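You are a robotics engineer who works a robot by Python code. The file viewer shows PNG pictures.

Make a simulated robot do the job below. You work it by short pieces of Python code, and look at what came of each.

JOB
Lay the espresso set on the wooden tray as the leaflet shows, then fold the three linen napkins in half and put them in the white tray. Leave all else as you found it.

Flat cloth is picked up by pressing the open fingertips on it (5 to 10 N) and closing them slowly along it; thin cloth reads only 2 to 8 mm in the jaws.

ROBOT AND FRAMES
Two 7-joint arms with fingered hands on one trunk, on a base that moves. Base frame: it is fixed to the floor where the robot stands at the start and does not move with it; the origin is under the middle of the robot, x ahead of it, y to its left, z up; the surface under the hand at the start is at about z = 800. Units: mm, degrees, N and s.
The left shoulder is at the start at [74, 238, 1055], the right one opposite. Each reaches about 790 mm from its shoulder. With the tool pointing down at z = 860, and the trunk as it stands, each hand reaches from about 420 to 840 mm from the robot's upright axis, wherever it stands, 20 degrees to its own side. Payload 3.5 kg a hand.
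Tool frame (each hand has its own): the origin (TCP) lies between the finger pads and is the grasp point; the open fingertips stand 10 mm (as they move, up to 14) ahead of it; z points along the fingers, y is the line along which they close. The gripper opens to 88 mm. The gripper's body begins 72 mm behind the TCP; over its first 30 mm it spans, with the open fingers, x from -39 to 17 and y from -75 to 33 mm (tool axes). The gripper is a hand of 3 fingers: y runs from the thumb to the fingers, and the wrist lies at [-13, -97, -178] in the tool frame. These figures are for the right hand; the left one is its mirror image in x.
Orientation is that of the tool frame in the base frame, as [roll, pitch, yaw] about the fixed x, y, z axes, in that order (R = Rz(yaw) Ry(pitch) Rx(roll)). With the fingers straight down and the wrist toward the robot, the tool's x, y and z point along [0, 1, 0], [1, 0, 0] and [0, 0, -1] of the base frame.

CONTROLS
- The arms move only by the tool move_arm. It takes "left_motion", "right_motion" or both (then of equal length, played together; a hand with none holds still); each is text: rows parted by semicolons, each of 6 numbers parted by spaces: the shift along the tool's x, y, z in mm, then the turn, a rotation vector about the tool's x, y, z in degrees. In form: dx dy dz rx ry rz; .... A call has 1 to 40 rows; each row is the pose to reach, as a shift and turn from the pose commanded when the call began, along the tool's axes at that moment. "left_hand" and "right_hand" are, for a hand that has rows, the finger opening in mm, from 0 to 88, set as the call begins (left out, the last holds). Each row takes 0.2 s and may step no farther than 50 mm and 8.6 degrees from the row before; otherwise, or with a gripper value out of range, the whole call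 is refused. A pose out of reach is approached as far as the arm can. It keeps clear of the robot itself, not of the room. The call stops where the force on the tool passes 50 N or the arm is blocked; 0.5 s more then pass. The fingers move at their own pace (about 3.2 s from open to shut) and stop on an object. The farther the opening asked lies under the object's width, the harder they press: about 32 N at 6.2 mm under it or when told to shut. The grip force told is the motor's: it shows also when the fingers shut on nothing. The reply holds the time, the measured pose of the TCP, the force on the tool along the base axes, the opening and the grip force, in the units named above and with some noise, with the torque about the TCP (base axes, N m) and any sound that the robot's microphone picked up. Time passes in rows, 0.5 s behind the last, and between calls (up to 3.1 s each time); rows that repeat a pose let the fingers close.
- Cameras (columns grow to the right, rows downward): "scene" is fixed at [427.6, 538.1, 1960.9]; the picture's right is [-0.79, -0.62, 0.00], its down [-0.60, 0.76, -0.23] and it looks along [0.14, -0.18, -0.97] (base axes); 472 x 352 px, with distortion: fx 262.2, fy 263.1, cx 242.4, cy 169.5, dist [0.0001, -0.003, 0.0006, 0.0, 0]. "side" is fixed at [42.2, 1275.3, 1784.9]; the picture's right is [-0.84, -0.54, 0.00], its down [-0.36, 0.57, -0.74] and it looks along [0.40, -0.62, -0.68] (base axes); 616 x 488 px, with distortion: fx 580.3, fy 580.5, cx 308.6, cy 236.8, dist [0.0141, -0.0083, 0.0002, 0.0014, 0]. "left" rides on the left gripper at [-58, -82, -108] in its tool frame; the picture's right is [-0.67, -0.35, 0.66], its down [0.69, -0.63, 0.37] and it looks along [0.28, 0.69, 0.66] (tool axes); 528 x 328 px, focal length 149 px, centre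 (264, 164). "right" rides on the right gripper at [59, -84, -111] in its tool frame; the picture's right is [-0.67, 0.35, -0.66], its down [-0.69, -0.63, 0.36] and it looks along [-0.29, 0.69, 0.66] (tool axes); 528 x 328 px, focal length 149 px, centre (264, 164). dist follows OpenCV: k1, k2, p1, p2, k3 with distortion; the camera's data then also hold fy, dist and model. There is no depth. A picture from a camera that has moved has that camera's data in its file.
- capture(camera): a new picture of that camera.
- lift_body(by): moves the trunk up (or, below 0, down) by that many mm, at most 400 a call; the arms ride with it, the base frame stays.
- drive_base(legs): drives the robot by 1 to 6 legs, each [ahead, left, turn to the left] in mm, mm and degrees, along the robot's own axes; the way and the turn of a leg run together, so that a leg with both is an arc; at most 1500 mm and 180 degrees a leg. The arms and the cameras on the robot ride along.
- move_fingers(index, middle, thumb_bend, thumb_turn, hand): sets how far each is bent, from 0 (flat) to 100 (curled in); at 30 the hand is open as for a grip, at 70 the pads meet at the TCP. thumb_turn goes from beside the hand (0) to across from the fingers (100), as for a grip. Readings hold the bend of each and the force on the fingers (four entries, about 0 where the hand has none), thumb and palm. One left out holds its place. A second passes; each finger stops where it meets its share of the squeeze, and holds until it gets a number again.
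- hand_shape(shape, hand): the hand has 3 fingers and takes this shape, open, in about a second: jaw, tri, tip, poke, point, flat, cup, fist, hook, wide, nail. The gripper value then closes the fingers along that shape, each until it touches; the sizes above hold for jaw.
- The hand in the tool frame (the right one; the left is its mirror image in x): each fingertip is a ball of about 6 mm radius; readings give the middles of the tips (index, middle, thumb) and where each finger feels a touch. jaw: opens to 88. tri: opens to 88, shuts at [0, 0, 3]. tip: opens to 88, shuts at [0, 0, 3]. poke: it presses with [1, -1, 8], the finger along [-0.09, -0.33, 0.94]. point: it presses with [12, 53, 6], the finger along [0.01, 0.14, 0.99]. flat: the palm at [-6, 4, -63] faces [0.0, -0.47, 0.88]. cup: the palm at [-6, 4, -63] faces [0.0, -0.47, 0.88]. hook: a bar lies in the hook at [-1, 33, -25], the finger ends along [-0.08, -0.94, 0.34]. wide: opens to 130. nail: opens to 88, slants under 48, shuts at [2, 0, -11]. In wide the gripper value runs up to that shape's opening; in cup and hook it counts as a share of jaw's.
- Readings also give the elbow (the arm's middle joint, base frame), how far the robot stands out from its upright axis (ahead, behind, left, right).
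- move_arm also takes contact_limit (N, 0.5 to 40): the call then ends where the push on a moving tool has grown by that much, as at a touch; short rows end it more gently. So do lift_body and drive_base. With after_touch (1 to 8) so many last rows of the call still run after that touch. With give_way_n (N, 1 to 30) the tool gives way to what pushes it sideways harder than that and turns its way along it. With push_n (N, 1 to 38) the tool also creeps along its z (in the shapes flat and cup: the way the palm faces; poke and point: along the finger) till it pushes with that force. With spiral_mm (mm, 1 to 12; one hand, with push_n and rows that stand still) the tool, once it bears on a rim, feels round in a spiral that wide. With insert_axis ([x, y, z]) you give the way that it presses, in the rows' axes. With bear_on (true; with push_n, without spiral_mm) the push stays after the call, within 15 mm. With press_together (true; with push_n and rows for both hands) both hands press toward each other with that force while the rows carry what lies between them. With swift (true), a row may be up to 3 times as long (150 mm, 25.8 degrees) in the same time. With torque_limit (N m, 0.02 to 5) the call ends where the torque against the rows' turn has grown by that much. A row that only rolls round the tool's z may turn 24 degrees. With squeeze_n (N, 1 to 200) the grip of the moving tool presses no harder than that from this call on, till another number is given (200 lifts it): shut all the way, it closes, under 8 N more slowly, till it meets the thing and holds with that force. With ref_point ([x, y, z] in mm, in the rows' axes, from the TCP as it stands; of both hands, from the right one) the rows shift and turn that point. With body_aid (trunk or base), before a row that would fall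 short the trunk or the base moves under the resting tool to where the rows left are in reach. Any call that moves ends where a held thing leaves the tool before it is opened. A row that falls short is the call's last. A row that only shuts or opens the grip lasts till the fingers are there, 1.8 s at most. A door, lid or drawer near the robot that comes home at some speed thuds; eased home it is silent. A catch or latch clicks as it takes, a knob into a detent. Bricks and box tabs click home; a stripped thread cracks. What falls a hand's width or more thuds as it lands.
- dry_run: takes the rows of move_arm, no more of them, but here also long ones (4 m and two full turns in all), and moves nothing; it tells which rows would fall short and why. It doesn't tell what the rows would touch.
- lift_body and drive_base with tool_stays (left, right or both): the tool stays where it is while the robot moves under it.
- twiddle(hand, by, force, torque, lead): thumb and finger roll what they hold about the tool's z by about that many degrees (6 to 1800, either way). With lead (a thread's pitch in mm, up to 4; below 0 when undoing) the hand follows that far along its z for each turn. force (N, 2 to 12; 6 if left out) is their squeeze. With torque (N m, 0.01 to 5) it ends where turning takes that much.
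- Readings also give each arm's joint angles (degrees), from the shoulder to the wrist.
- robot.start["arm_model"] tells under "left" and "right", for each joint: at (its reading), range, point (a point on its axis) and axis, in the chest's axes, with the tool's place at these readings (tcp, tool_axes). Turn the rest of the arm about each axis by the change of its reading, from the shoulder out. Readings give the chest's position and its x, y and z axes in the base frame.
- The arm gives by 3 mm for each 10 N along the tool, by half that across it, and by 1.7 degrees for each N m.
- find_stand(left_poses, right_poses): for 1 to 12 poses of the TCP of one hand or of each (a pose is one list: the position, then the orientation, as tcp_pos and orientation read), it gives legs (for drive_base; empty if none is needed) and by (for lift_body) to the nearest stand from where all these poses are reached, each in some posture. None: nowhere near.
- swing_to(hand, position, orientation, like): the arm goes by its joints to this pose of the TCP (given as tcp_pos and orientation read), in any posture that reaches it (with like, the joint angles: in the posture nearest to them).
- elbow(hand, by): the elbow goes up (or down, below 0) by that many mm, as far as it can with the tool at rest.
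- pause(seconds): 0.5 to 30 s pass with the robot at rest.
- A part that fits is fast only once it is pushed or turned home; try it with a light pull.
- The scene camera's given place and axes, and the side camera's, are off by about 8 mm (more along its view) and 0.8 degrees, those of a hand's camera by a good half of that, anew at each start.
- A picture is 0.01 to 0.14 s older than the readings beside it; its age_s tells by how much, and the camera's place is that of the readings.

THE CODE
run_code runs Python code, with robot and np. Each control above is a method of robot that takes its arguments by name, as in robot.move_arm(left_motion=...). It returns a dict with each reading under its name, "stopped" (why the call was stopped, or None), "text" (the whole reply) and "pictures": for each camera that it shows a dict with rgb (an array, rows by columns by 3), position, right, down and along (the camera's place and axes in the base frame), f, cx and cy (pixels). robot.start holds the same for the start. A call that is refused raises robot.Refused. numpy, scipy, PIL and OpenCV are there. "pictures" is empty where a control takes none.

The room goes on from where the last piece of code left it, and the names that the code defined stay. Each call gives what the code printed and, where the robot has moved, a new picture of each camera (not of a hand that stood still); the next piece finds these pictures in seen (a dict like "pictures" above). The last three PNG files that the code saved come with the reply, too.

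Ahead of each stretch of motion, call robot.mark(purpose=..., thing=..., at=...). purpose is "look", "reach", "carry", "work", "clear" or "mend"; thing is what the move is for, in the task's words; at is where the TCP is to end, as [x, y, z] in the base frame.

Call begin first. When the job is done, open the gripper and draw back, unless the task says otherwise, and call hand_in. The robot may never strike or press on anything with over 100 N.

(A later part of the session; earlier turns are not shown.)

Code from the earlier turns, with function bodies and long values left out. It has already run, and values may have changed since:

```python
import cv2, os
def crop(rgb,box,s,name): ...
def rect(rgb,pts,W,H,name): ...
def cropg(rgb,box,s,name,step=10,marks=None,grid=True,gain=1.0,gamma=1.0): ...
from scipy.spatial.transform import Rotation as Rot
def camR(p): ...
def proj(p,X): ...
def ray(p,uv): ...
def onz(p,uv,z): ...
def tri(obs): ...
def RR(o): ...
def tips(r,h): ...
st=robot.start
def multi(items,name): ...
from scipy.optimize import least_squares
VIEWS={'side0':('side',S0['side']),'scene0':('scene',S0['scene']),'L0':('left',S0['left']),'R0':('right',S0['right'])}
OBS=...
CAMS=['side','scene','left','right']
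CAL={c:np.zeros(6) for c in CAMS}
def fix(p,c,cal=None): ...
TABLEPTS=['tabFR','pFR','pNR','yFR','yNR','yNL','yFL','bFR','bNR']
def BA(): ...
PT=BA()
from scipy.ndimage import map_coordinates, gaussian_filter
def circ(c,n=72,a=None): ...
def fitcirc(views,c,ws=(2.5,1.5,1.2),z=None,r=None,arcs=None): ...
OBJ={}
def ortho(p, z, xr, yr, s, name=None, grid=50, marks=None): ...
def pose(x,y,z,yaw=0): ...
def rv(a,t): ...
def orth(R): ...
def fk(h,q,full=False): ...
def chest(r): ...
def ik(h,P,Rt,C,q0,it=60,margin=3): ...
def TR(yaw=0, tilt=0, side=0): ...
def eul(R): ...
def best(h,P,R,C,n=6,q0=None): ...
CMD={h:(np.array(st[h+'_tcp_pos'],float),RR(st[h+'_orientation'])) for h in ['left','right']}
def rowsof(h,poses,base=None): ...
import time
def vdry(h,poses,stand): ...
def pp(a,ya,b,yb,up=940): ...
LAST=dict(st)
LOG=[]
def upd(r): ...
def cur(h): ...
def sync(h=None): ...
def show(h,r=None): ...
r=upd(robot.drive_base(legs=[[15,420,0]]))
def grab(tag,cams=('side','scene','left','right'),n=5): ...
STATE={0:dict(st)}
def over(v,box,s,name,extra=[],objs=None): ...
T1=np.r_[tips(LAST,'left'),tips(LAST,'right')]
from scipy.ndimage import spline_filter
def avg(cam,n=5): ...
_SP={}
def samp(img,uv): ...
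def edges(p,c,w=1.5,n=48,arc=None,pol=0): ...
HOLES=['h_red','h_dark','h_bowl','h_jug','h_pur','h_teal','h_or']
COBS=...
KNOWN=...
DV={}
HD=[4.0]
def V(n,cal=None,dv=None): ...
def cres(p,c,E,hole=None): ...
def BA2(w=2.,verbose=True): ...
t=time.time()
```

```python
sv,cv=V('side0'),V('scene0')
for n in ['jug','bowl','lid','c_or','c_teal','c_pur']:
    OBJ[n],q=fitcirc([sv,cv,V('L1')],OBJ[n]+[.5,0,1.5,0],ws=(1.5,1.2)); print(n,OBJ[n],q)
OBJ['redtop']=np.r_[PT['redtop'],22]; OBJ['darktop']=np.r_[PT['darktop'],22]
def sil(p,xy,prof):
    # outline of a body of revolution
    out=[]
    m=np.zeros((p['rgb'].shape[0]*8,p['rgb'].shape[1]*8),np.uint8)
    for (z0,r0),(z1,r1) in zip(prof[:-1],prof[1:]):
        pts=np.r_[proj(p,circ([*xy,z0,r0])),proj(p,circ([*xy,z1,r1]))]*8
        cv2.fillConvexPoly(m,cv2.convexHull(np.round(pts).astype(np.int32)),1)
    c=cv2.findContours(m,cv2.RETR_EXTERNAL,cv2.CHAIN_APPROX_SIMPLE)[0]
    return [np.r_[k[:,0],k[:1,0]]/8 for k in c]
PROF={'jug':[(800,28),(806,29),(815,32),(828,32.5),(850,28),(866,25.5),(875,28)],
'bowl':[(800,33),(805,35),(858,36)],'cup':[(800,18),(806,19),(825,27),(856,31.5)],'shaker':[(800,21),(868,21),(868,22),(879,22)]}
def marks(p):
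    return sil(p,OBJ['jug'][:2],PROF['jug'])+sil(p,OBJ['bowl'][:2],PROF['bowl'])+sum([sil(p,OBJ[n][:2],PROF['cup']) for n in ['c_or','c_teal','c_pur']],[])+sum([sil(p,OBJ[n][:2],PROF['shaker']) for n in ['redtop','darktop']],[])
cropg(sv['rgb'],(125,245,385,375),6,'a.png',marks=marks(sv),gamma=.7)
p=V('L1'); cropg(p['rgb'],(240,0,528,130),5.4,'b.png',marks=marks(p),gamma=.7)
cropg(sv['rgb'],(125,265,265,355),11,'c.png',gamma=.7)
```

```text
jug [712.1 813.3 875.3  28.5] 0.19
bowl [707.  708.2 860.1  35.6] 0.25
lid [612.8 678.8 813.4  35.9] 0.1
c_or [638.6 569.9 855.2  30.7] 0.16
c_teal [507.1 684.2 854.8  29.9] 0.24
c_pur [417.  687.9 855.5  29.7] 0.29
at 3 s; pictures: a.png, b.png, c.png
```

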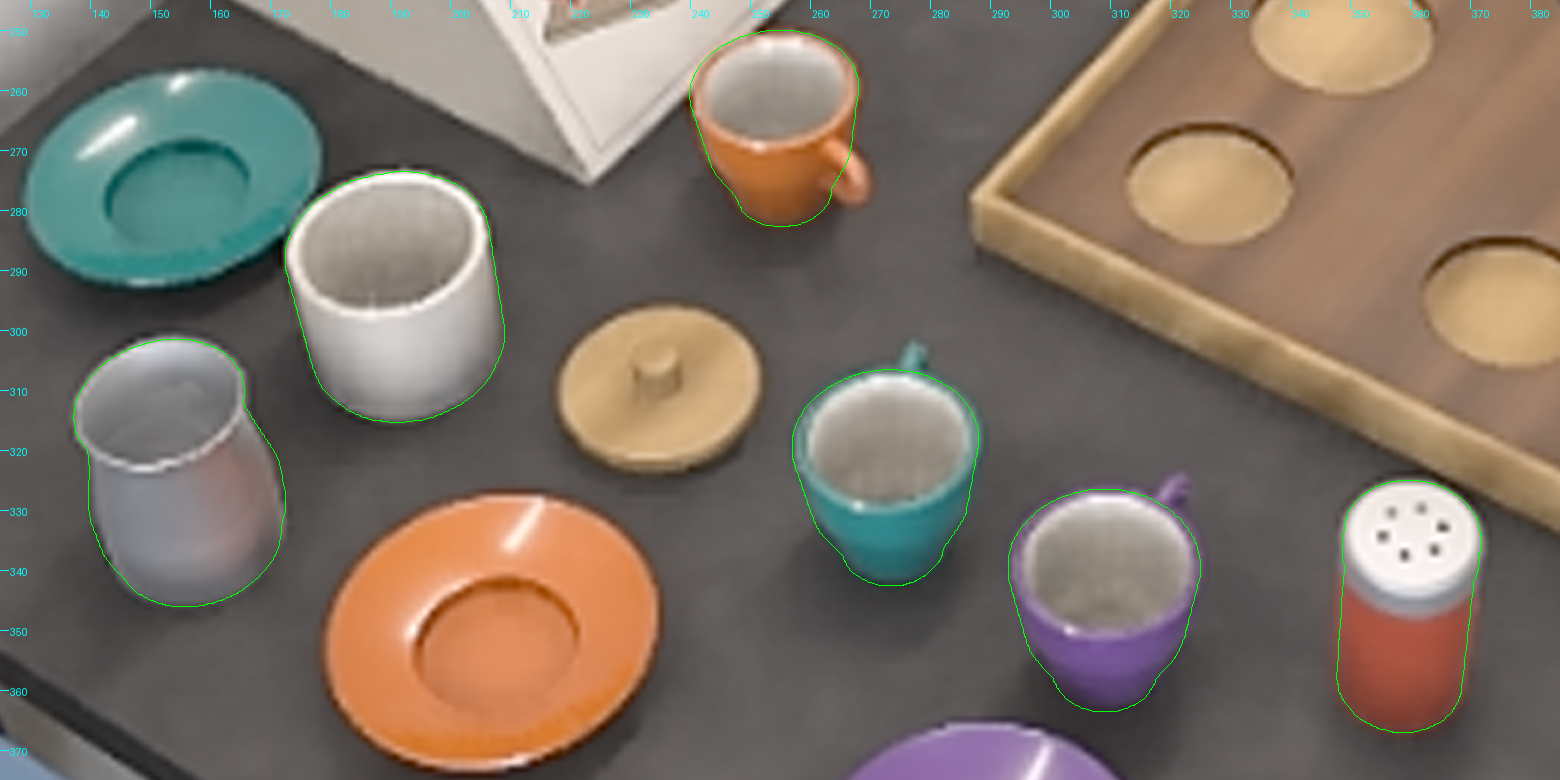

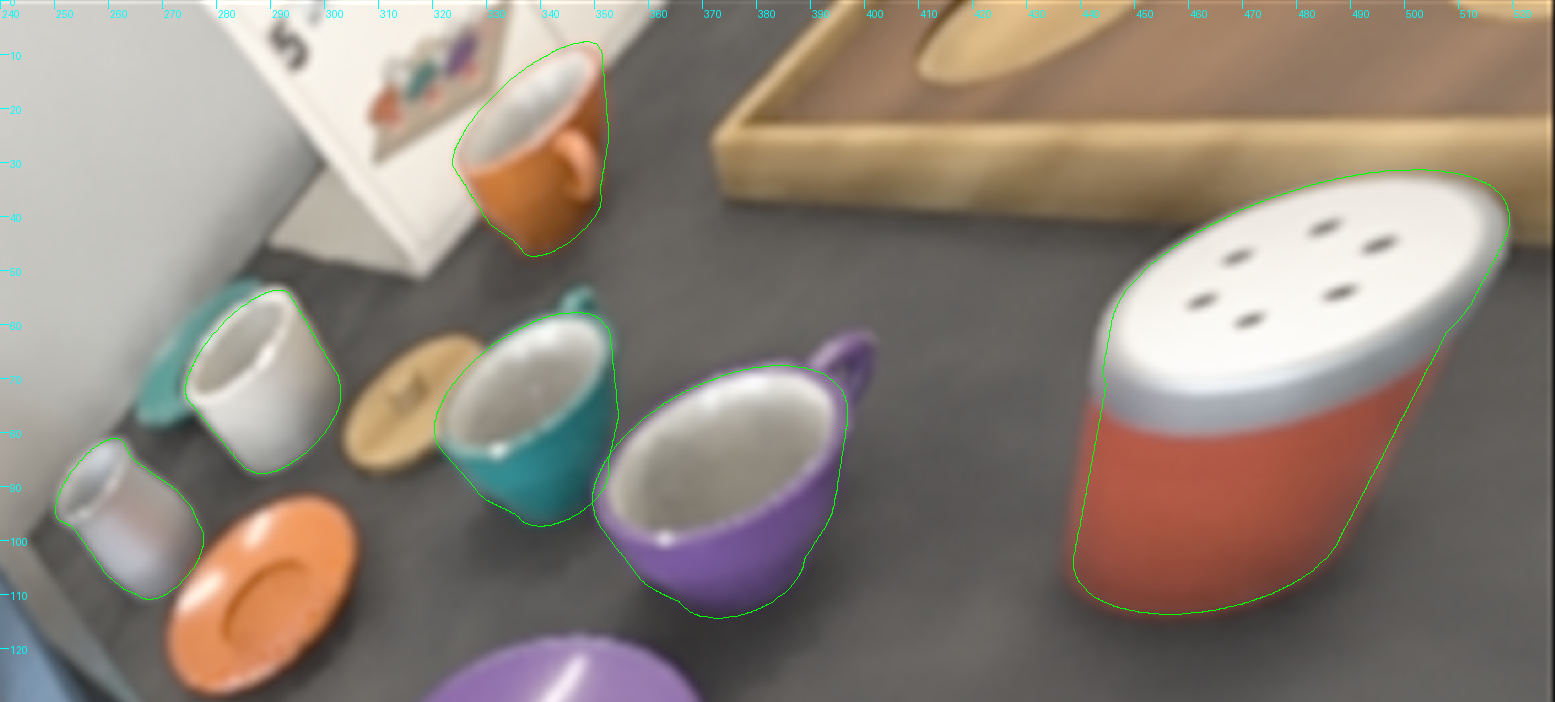

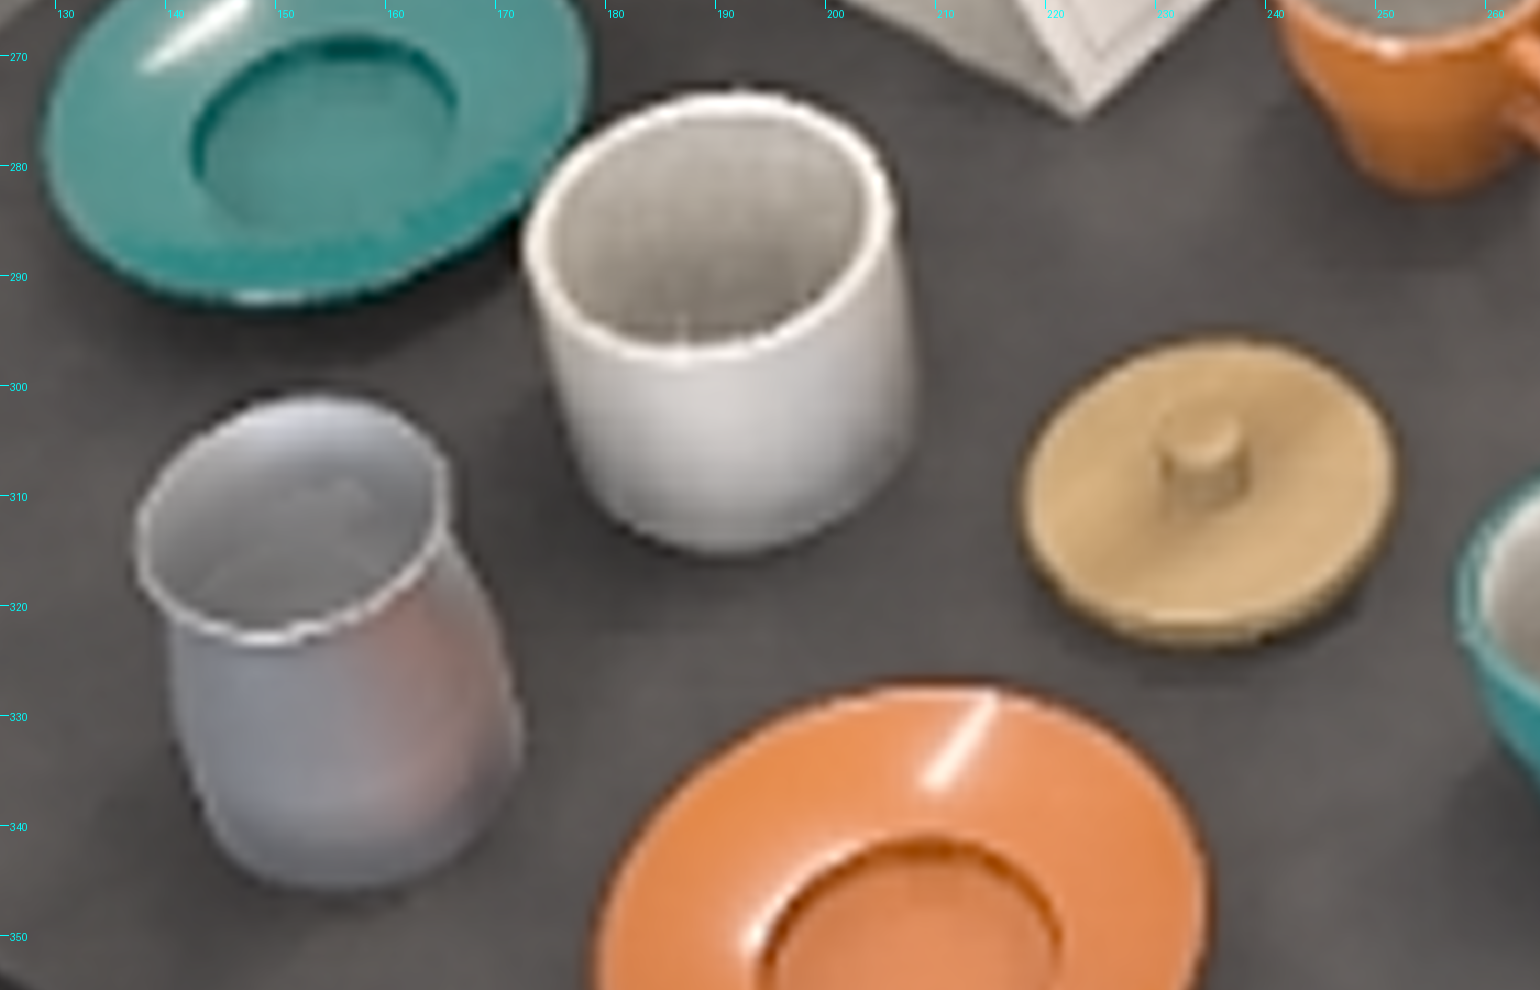

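```python
from scipy.spatial.transform import Slerp
def plan(start,wps,v=42,w=7.5,blend=35,acc=16,vend=6):
    """smooth rows through waypoints (P,R); corners rounded; eased at both ends"""
    Ps=[np.array(start[0],float)]+[np.array(p,float) for p,_ in wps]; Rs=[start[1]]+[R for _,R in wps]
    n=len(Ps); L=[max(np.linalg.norm(Ps[i+1]-Ps[i]),np.degrees(Rot.from_matrix(Rs[i].T@Rs[i+1]).magnitude())*v/w,1e-3) for i in range(n-1)]
    S=np.r_[0,np.cumsum(L)]; sl=Slerp(S,Rot.from_matrix(np.array(Rs)))
    lin=lambda s: np.array([np.interp(s,S,[p[k] for p in Ps]) for k in range(3)])
    def pos(s):
        for i in range(1,n-1):
            b=min(blend,L[i-1]/2,L[i]/2)
            if abs(s-S[i])<b:
                t=(s-S[i]+b)/(2*b); return (1-t)**2*lin(S[i]-b)+2*t*(1-t)*Ps[i]+t*t*lin(S[i]+b)
        return lin(s)
    tot=S[-1]; N=1
    while True:
        sp=np.array([min(v,acc*(i+.7),vend+acc*.7*(N-1-i)) for i in range(N)])
        if sp.sum()>=tot: break
        N+=1
    ss=np.minimum(np.cumsum(sp)*tot/sp.sum(),tot)
    return [(pos(s),sl(s).as_matrix()) for s in ss]
def run(h,poses,hand=None,dry=True,quiet=False,**kw):
    txt=rowsof(h,poses)
    if dry:
        d=robot.dry_run(**{h+'_motion':txt})
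        if 'every row' not in d['text']: print('DRY:',d['text']); raise RuntimeError('dry run')
    a={h+'_motion':txt}
    if hand is not None: a[h+'_hand']=hand
    r=upd(robot.move_arm(**a,**kw))
    if r['stopped'] or 'push_n' in kw: sync(h)
    else: CMD[h]=(np.array(poses[-1][0],float),poses[-1][1])
    if not quiet: show(h)
    ex=[l for l in r['text'].split('\n') if l.split(':')[0] not in KEYS]
    if ex: print('  ',ex)
    return r
KEYS=set(l.split(':')[0] for l in r['text'].split('\n'))
def go(h,wps,hand=None,hold=0,pl={},**kw):
    ps=plan(CMD[h],wps,**pl); ps+=[ps[-1]]*hold
    return run(h,ps,hand,**kw)
def yawof(R): return np.degrees(np.arctan2(R[1,1],R[0,1]))
sync()
robot.mark(purpose='reach',thing='milk jug',at=[712,813,871])
go('left',[([660,820,950],TR(5)),([712,813,915],TR(5))],hand=78)
print(LAST['left_fingertips'],LAST['left_joint angles'],LAST['chest position'],LAST['chest axes'])
grab(2,('left','side','scene'))
p=V('L2'); cropg(p['rgb'],(200,60,528,328),4.5,'a.png',marks=marks(p)+[proj(p,circ(OBJ[n])) for n in ['jug','bowl','s_teal','s_or','lid']]+list(proj(p,tips(LAST,'left'))))
```

```text
left t 7.2 pos [711.1, 814.0, 915.6] ori [180.0, 0.0, 95.0] F [-0.8, 0.5, 0.6] gap 79.1 gF 0.0 elbow [339.0, 859.0, 1009.0] stop None
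   ["left joints allow a turn about the tool's z of: [50.0, -90.0]"]
[[-5.0, 44.4, 4.0], [9.2, 45.0, 3.7], [0.4, -45.5, 2.5]] [72.2, 61.1, -27.8, 68.5, 83.5, -88.8, 44.8] [65.7, 416.9, 1053.3] [[0.9644, 0.0065, -0.2642], [-0.0067, 1.0, 0.0], [0.2642, 0.0018, 0.9645]]
at 7 s; pictures: scene, left, side, a.png
```

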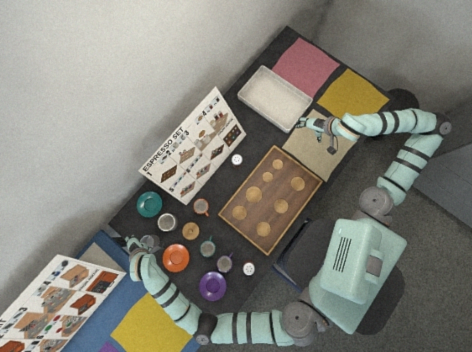

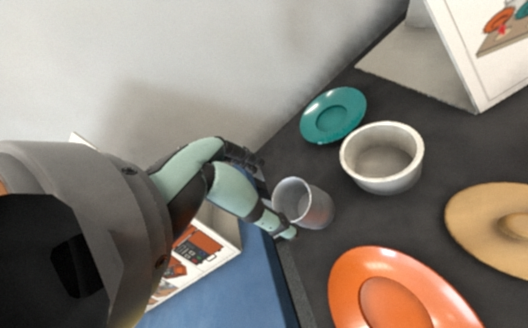

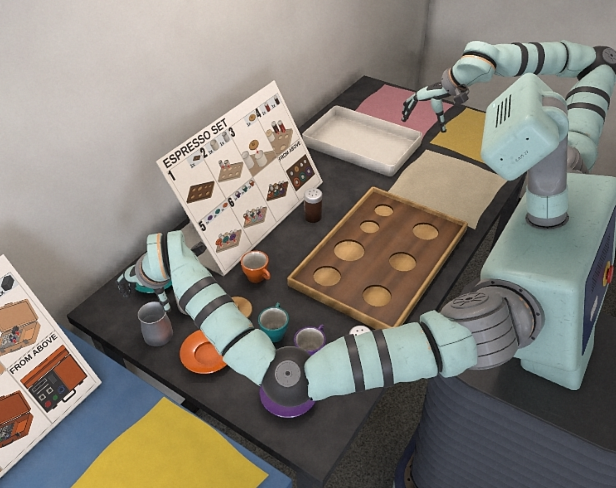

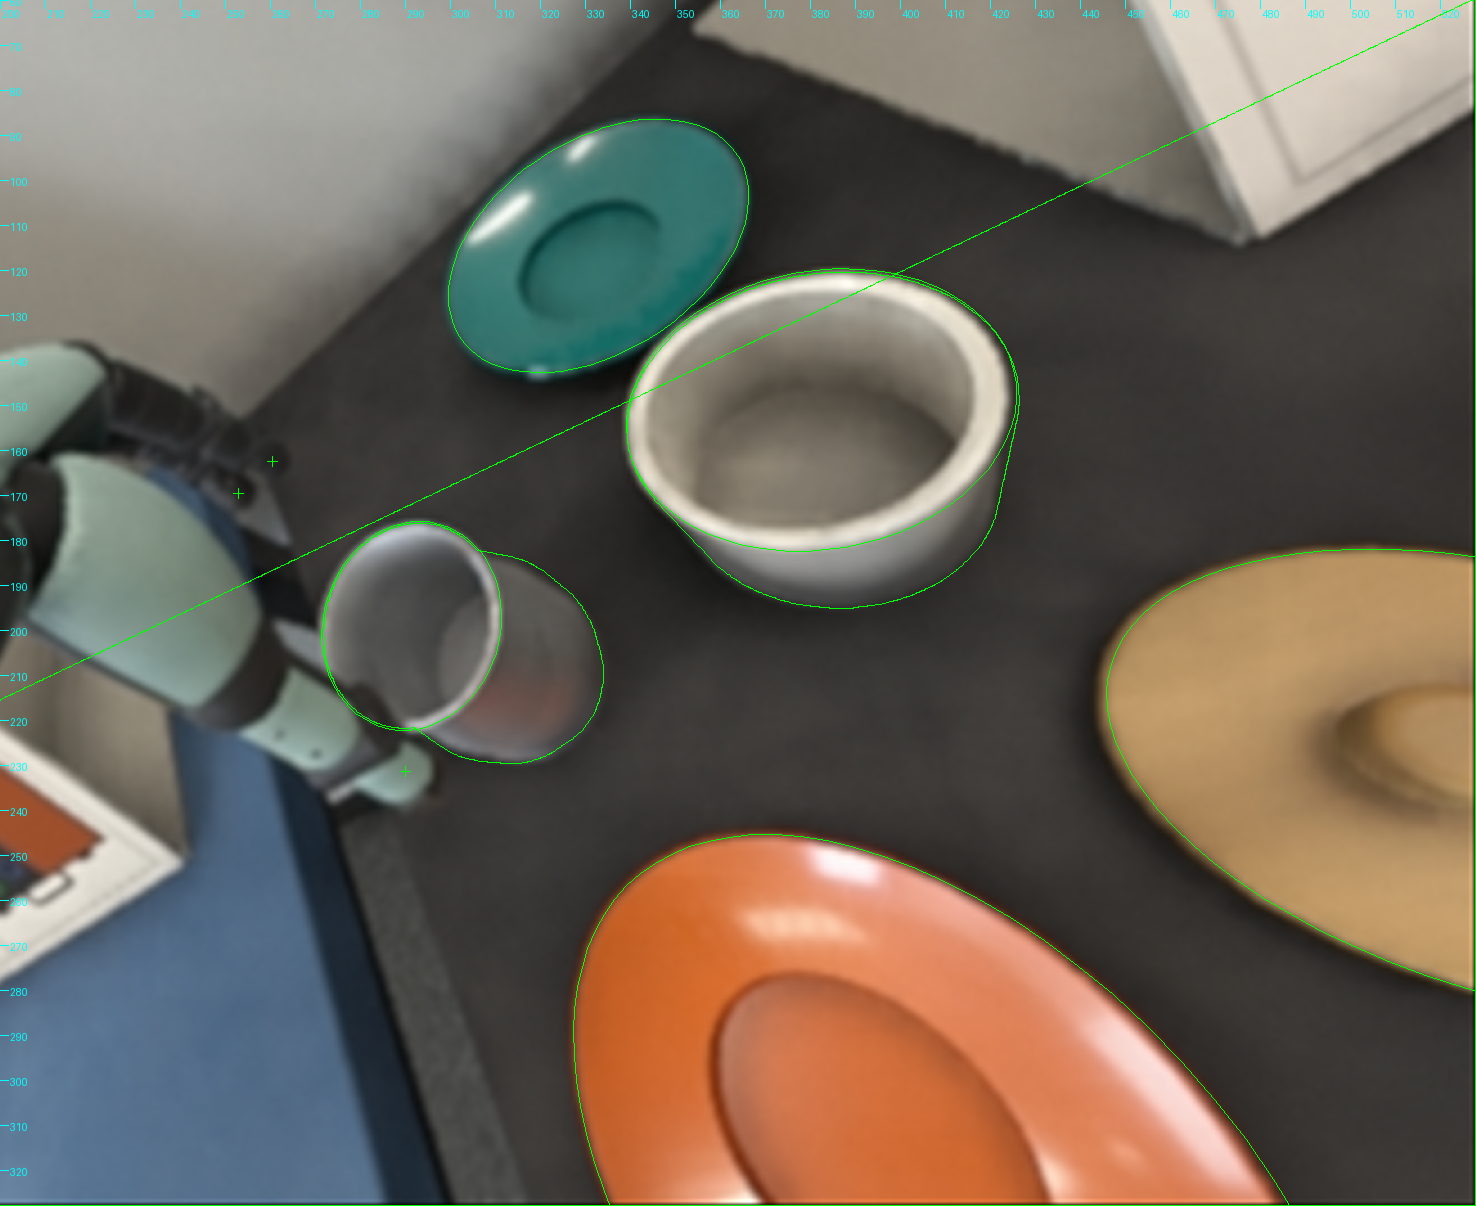

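```python
COBS['s_teal'].append('L2'); COBS['s_or'].append('L2'); COBS['lid']=['side0','scene0','L2']
BA2(1.5)
sv,cv=V('side0'),V('scene0')
for n in ['jug','bowl']:
    OBJ[n],q=fitcirc([sv,cv,V('L2')],OBJ[n],ws=(1.5,1.2)); print(n,OBJ[n],q)
def gpose(h,xy,z,R,ox=1.2):
    return np.r_[xy[:2],z]-R[:,0]*(ox if h=='left' else -ox),R
sync('left')
G=gpose('left',OBJ['jug'],870,TR(5))
go('left',[G],pl=dict(v=22))
r=run('left',[G]*5,hand=0,squeeze_n=12,dry=False)
print(r['text'])
```

```text
side [4.7, 1.29, 4.32, 0.56, 0.33, -0.01]
scene [-1.61, -5.99, 2.11, 0.42, 0.35, -0.33]
left [-1.41, 0.29, -14.42, -0.19, -0.23, 0.09]
right [-0.52, 4.47, -2.96, -0.01, -0.11, -0.39]
zt 798.870871101748 hd 4.170652205665539 rms 0.36200995314631684
h_red [493.6 214.7 813.5  23.4]
h_dark [494.5 289.5 813.5  23.4]
h_bowl [495.6 389.3 813.5  36. ]
h_jug [496.8 489.4 813.4  31. ]
h_pur [370.6 230.8 813.5  31. ]
h_teal [372.1 355.9 813.5  30.8]
h_or [373.5 480.9 813.5  30.7]
s_teal [825.6 702.6 822.   55.3]
s_or [589.2 797.8 822.   55.2]
s_pur [399.8 787.4 822.1  55. ]
lid [613.  678.9 812.6  35.9]
L0 [-0.07, 0.07, -0.01, -0.02, 0.01, 0.02]
R0 [-0.05, -0.04, -0.03, -0.01, -0.01, 0.0]
L1 [-0.08, 0.04, 0.08, -0.0, -0.0, -0.0]
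R1 [0.04, 0.11, 0.02, 0.01, 0.0, -0.02]
L2 [0.11, -0.1, -0.11, 0.01, -0.02, -0.01]
side0 [-0.2  0.3]; side0 [ 0.  -0.5]; side0 [ 0.1 -0.3]; side0 [ 0.4 -0.1]; scene0 [0.4 0.3]; scene0 [-0.1 -0.3]; R0 [-0.6  0.1]; R0 [ 0.1 -0.5]; L0 [0.1 0.3]; L0 [0.8 0.2]; side1 [-0.6 -0.5]; side1 [-0.2 -0.4]; side1 [-0. -0.]; side1 [0.5 0.1]; jug [711.9 813.7 875.4  28.6] 0.12
bowl [708.  708.  858.1  35.5] 0.18
left t 8.3 pos [711.8, 812.4, 870.4] ori [180.0, 0.0, 95.0] F [-0.1, 0.7, 1.3] gap 79.1 gF 0.0 elbow [333.0, 859.0, 988.0] stop None
   ["left joints allow a turn about the tool's z of: [50.0, -90.0]"]
left t 11.3 pos [711.9, 812.3, 870.3] ori [180.0, 0.0, 95.0] F [-0.4, 0.8, 1.1] gap 44.0 gF 11.6 elbow [333.0, 859.0, 988.0] stop None
   ['left_mean force: [-0.13, 0.75, 1.28]', 'left_touch: [[-4.6, 22.7, 2.9], [9.0, 23.0, 2.2], [0.1, -27.4, 0.5]]', 'right_mean force: [-0.17, -0.66, -0.6]', "left joints allow a turn about the tool's z of: [50.0, -90.0]"]
clock: 11.3
left_tcp_pos: [711.9, 812.3, 870.3]
left_orientation: [180.0, 0.0, 95.0]
left_force: [-0.4, 0.8, 1.1]
left_mean force: [-0.13, 0.75, 1.28]
left_torque: [0.01, 0.01, 0.11]
left_finger_gap: 44.0
left_finger_force: 11.6
left_shape: jaw
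left_bend: [51.0, 51.0, 49.0, 100.0]
left_finger forces: [7.3, 4.4, 0.0, 0.0, 11.7, 0.1]
left_fingertips: [[-5.8, 25.8, 3.3], [8.9, 27.2, 2.6], [0.6, -31.4, 3.0]]
left_touch: [[-4.6, 22.7, 2.9], [9.0, 23.0, 2.2], [0.1, -27.4, 0.5]]
left_joint angles: [67.6, 59.5, -28.2, 68.9, 79.5, -82.9, 43.5]
left_elbow: [333.0, 859.0, 988.0]
right_tcp_pos: [462.2, 103.9, 1022.2]
right_orientation: [-179.9, 0.0, 90.4]
right_force: [-0.2, -0.7, -0.6]
right_mean force: [-0.17, -0.66, -0.6]
right_torque: [-0.03, -0.09, 0.08]
right_finger_gap: 87.7
right_finger_force: 0.0
right_shape: jaw
right_bend: [30.0, 30.0, 30.0, 97.0]
right_finger forces: [0.1, 0.0, 0.0, 0.1, 0.0, 0.0]
right_fingertips: [[5.1, 49.5, 2.7], [-8.8, 50.6, 2.8], [0.0, -49.7, 1.3]]
right_joint angles: [73.5, 113.3, -34.3, 131.3, -109.9, 81.9, -153.3]
right_elbow: [148.0, -98.0, 1166.0]
left joints allow a turn about the tool's z of: [50.0, -90.0]
trunk travel left (down, up): [-139.0, 316.0]
robot x, y, heading: [14.4, 415.8, 0.4]
stands out: [760.0, 240.0, 510.0, 590.0]
chest position: [65.9, 417.0, 1053.3]
chest axes: [[0.9644, 0.0065, -0.2644], [-0.0067, 1.0, 0.0], [0.2644, 0.0018, 0.9644]]
at 11 s; pictures: scene, left, side
```

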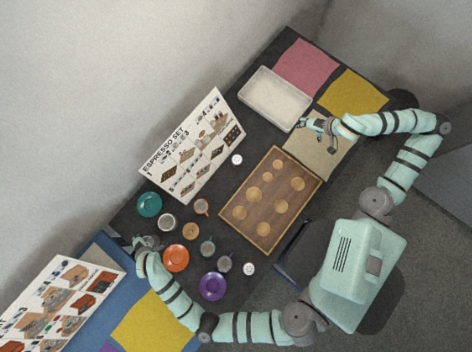

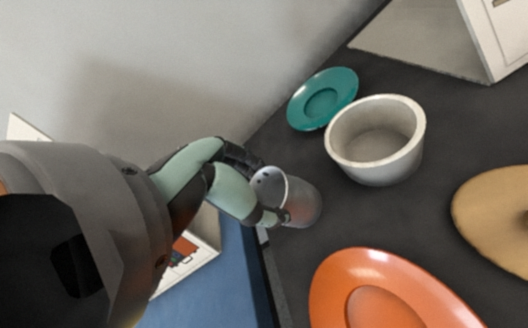

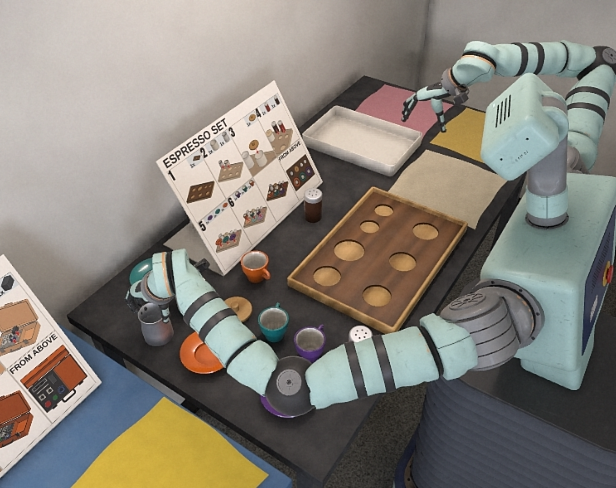

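```python
grab(3,('left','side'))
def body(B,z,r,a=None):
    # B=(base centre, R); ring at height z above the base
    c=circ([0,0,z,r],a=a); return B[0]+c@B[1].T
def silB(p,B,prof):
    m=np.zeros((p['rgb'].shape[0]*8,p['rgb'].shape[1]*8),np.uint8)
    for (z0,r0),(z1,r1) in zip(prof[:-1],prof[1:]):
        pts=np.r_[proj(p,body(B,z0,r0)),proj(p,body(B,z1,r1))]*8
        cv2.fillConvexPoly(m,cv2.convexHull(np.round(pts).astype(np.int32)),1)
    c=cv2.findContours(m,cv2.RETR_EXTERNAL,cv2.CHAIN_APPROX_SIMPLE)[0]
    return [np.r_[k[:,0],k[:1,0]]/8 for k in c]
ZT=799.3
PR={'jug':[(0,28),(6,29.5),(15,31.7),(26,31.7),(50,27.5),(66,25.3),(76,28.5)]}
def showB(views,B,prof,name,half=40,s=9,rings=(),gamma=.7,extra=[]):
    it=[]
    for v in views:
        p=V(v); mk=silB(p,B,prof)+[proj(p,body(B,*prof[-1]))]+[proj(p,body(B,*k)) for k in rings]+[proj(p,e) for e in extra]
        c=proj(p,B[0]+B[1][:,2]*prof[-1][0]/2)[0].astype(int); hh=half*(1.5 if VIEWS[v][0] in('left','right') else .6 if VIEWS[v][0]=='scene' else 1); hh=int(hh)
        it.append((p['rgb'],(c[0]-hh,c[1]-hh,c[0]+hh,c[1]+hh),s*half/hh,dict(marks=mk,gamma=gamma)))
    multi(it,name)
B=(np.r_[OBJ['jug'][:2],ZT],np.eye(3))
showB(['L3','side3'],B,PR['jug'],'a.png',half=36,s=11)
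```

```text
at 11 s; pictures: a.png
```

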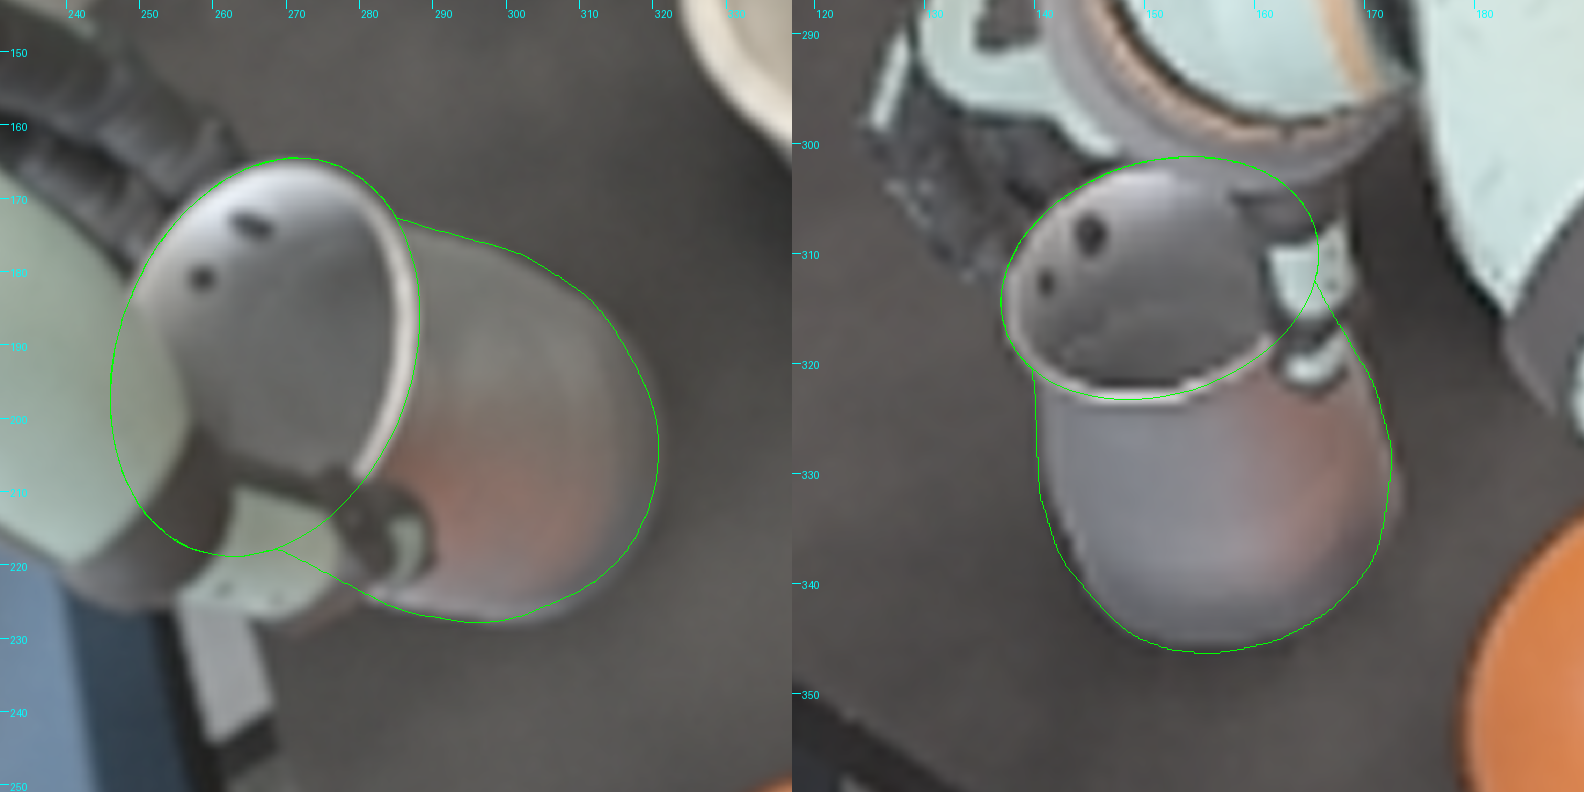

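```python
Pg,Rg=cur('left')
HELD=(Rg.T@(np.r_[OBJ['jug'][:2],ZT]+[-2,0,0]-Pg),Rg.T@np.eye(3))   # base centre and axes in the tool frame
def heldB(h,r=None):
    r=LAST if r is None else r
    P,R=np.array(r[h+'_tcp_pos']),RR(r[h+'_orientation']); return P+R@HELD[0],R@HELD[1]
def tcpfor(base,R): return np.array(base,float)-R@HELD[0],R
R1=TR(-20); H=OBJ['h_jug']
robot.mark(purpose='carry',thing='milk jug',at=[497,489,881])
Pe,_=tcpfor([H[0],H[1],H[2]+10],R1)
go('left',[(Pg+[0,0,85],Rg),([Pe[0],Pe[1],950],R1),(Pe,R1)],pl=dict(v=38,blend=45))
print(LAST['left_fingertips'],LAST.get('left_touch'),LAST['left_joint angles'])
grab(4,('left','side','scene'))
showB(['L4','side4','scene4'],heldB('left'),PR['jug'],'a.png',half=34,s=8,extra=[circ(H)])
```

```text
left t 15.1 pos [498.0, 486.8, 895.9] ori [179.9, -0.1, 70.0] F [0.2, -0.9, -1.6] gap 43.9 gF 12.2 elbow [375.0, 806.0, 994.0] stop None
   ['left_touch: [[-5.4, 23.2, 3.2], [9.0, 23.4, 2.8], [-0.1, -26.7, -0.1]]', "left joints allow a turn about the tool's z of: [130.0, -50.0]"]
[[-5.8, 25.8, 3.3], [8.9, 27.2, 2.6], [0.6, -31.4, 3.0]] [[-5.4, 23.2, 3.2], [9.0, 23.4, 2.8], [-0.1, -26.7, -0.1]] [77.6, 50.3, -48.4, 127.6, 88.7, -111.9, 99.9]
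at 15 s; pictures: scene, left, side, a.png
```

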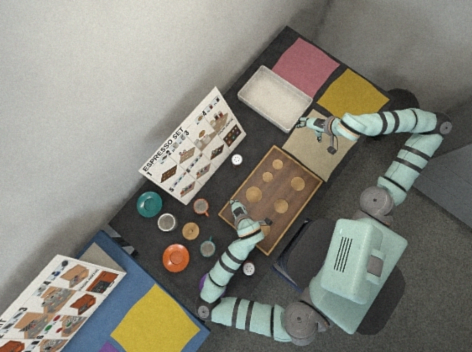

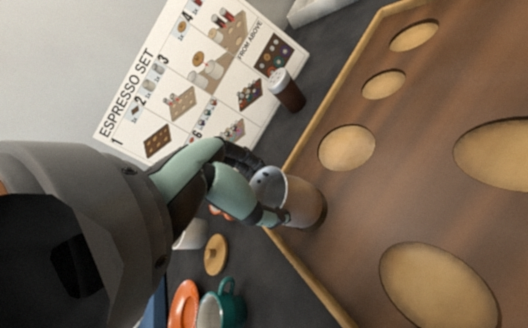

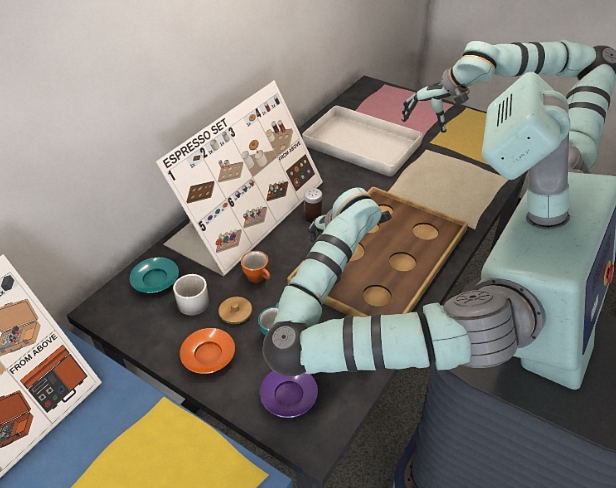

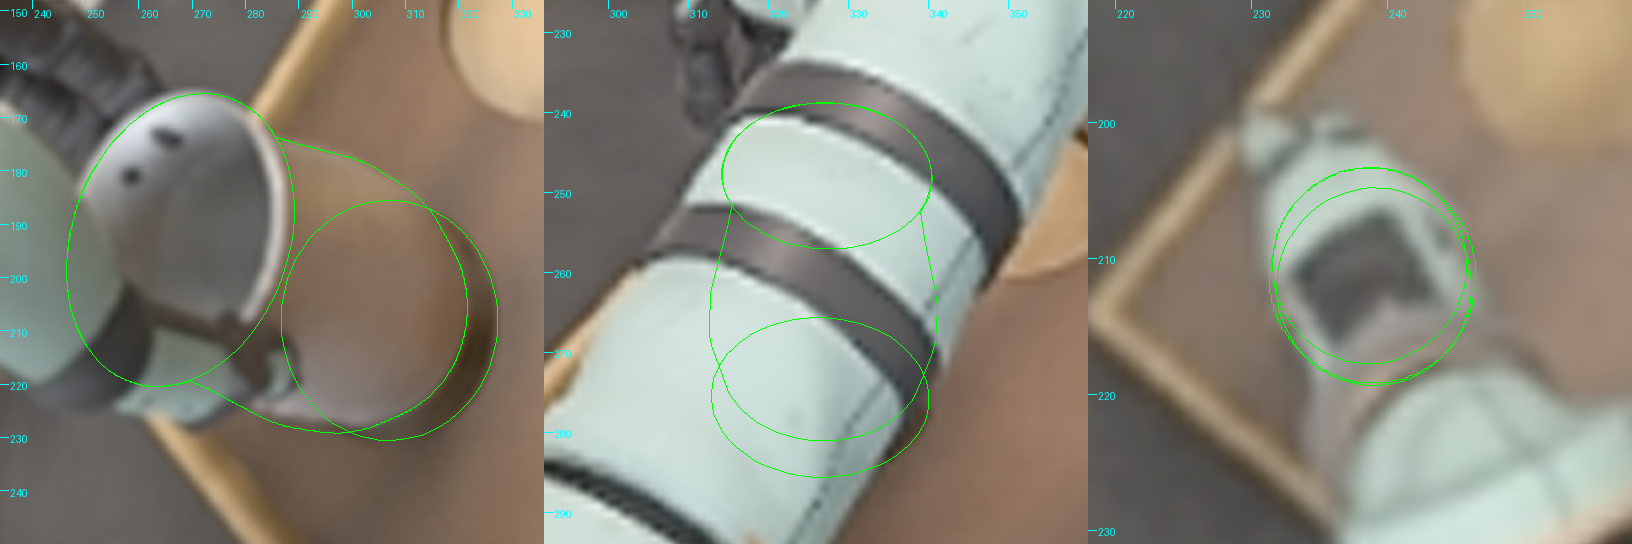

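```python
from scipy.spatial import cKDTree
def dense(prof):
    zs=[];
    for (z0,r0),(z1,r1) in zip(prof[:-1],prof[1:]):
        n=max(2,int(np.hypot(z1-z0,r1-r0)/1.)+1); zs+=list(zip(np.linspace(z0,z1,n),np.linspace(r0,r1,n)))
    return np.concatenate([circ([0,0,z,r],n=240) for z,r in zs])
def ctrl(p,B,prof,step=2.,rim=True,rings=()):
    D=dense(prof); uv=proj(p,B[0]+D@B[1].T); tr=cKDTree(uv)
    m=np.zeros((p['rgb'].shape[0]*8,p['rgb'].shape[1]*8),np.uint8)
    for (z0,r0),(z1,r1) in zip(prof[:-1],prof[1:]):
        pts=np.r_[proj(p,body(B,z0,r0)),proj(p,body(B,z1,r1))]*8
        cv2.fillConvexPoly(m,cv2.convexHull(np.round(pts).astype(np.int32)),1)
    c=max(cv2.findContours(m,cv2.RETR_EXTERNAL,cv2.CHAIN_APPROX_NONE)[0],key=len)[:,0]/8
    t=np.roll(c,-10,0)-np.roll(c,10,0); t/=np.linalg.norm(t,axis=1,keepdims=True); nn=np.c_[-t[:,1],t[:,0]]
    k=np.arange(0,len(c),int(8*step)); c=c[k]; nn=nn[k]
    if ((c-c.mean(0))*nn).sum()<0: nn=-nn
    X=[]
    for ci,ni in zip(c,nn):
        idx=tr.query_ball_point(ci,.8) or [tr.query(ci)[1]]; idx=np.array(idx); X.append(D[idx[np.argmax(uv[idx]@ni)]])
    X=np.array(X); N=nn
    for rg in ([prof[-1]] if rim else [])+list(rings):
        a=np.linspace(0,2*np.pi,48,endpoint=False); Xr=circ([0,0,*rg],a=a); u=proj(p,B[0]+Xr@B[1].T); t=proj(p,body(B,*rg,a=a+.01))-u; t/=np.linalg.norm(t,axis=1,keepdims=True)
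        n2=np.c_[t[:,1],-t[:,0]]; n2*=np.sign(((u-u.mean(0))*n2).sum()); far=cKDTree(c).query(u)[0]>2
        X=np.r_[X,Xr[far]]; N=np.r_[N,n2[far]]
    return X,N
def findedge(p,uv,nn,w,thr=5):
    s=np.arange(-w-.5,w+.51,.1); v=samp(p['rgb'],uv[:,None]+s[None,:,None]*nn[:,None])
    g=np.linalg.norm(v[:,10:]-v[:,:-10],axis=2); ss=s[5:-5]; k=g.argmax(1)
    ok=(k>0)&(k<len(ss)-1)&(g.max(1)>thr)&(uv[:,0]>3)&(uv[:,1]>3)&(uv[:,0]<p['rgb'].shape[1]-4)&(uv[:,1]<p['rgb'].shape[0]-4)
    return uv+ss[k][:,None]*nn,ok
def fitB(views,B,prof,masks={},sig=(4,4,1.5,2.5,2.5),ws=(3,2,1.5),piv=None,name=None,rim=True,rings=(),half=40,s=9,extra=[],thr=5):
    B0=B; piv=np.array([0,0,prof[-1][0]*.85 if piv is None else piv]); x=np.zeros(5)
    def mk(x):
        R=Rot.from_rotvec(np.radians([x[3],x[4],0])).as_matrix()@B0[1]; return B0[0]+B0[1]@piv+x[:3]-R@piv,R
    for w in ws:
        B=mk(x); E=[]
        for v in views:
            p=V(v); X,N=ctrl(p,B,prof,rim=rim,rings=rings); uv=proj(p,B[0]+X@B[1].T); e,ok=findedge(p,uv,N,w,thr)
            for poly in masks.get(v,[]): ok&=np.array([cv2.pointPolygonTest(np.float32(poly),(float(a),float(b)),False)<0 for a,b in uv])
            E.append((p,X[ok],N[ok],e[ok]))
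        def res(x):
            B=mk(x); return np.concatenate([((proj(p,B[0]+X@B[1].T)-e)*N).sum(1)/.4 for p,X,N,e in E if len(X)]+[x/np.array(sig)])
        so=least_squares(res,x,loss='soft_l1'); x=so.x
    B=mk(x); print('fit',np.round(x,2).tolist(),'base',B[0],'axis',np.round(B[1][:,2],3).tolist(),'med',round(np.median(np.abs(so.fun))*.4,2),'n',len(so.fun))
    if name:
        it=[]
        for v,(p,X,N,e) in zip(views,E):
            m=silB(p,B,prof)+[proj(p,body(B,*prof[-1]))]+[proj(p,q) for q in extra]+[np.array([q-n*.7,q+n*.7]) for q,n in zip(e,N)]
            c=proj(p,B[0]+B[1][:,2]*prof[-1][0]/2)[0].astype(int); hh=int(half*(1.5 if VIEWS[v][0] in('left','right') else .6 if VIEWS[v][0]=='scene' else 1))
            it.append((p['rgb'],(c[0]-hh,c[1]-hh,c[0]+hh,c[1]+hh),s*half/hh,dict(marks=m,gamma=.7)))
        multi(it,name)
    return B
B=(np.r_[OBJ['jug'][:2],ZT],np.eye(3))
B1=fitB(['L2','side0'],B,PR['jug'],masks={'L2':[[(260,200),(283,208),(299,228),(290,245),(260,230)]]},name='a.png',half=30,s=12)
mk={'L4':[[(230,170),(250,183),(262,203),(281,205),(292,214),(288,224),(270,232),(230,230)]]}
B2=fitB(['L4'],heldB('left'),PR['jug'],masks=mk,sig=(3,3,.5,2.5,2.5),name='b.png',half=36,s=24,extra=[circ(H)]); print(H)
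p=V('L4'); over('L4',(290,0,528,328),3.5,'c.png',objs=HOLES+['darktop'])
```

```text
fit [-0.18, -0.36, 0.65, 0.01, 0.49] base [711.2 813.3 800. ] axis [0.009, -0.0, 1.0] med 0.29 n 154
fit [2.8, 0.65, 0.05, -1.51, 2.99] base [496.4 487.9 825. ] axis [0.05, 0.025, 0.998] med 0.24 n 71
[496.8 489.4 813.4  31. ]
at 15 s; pictures: a.png, b.png, c.png
```

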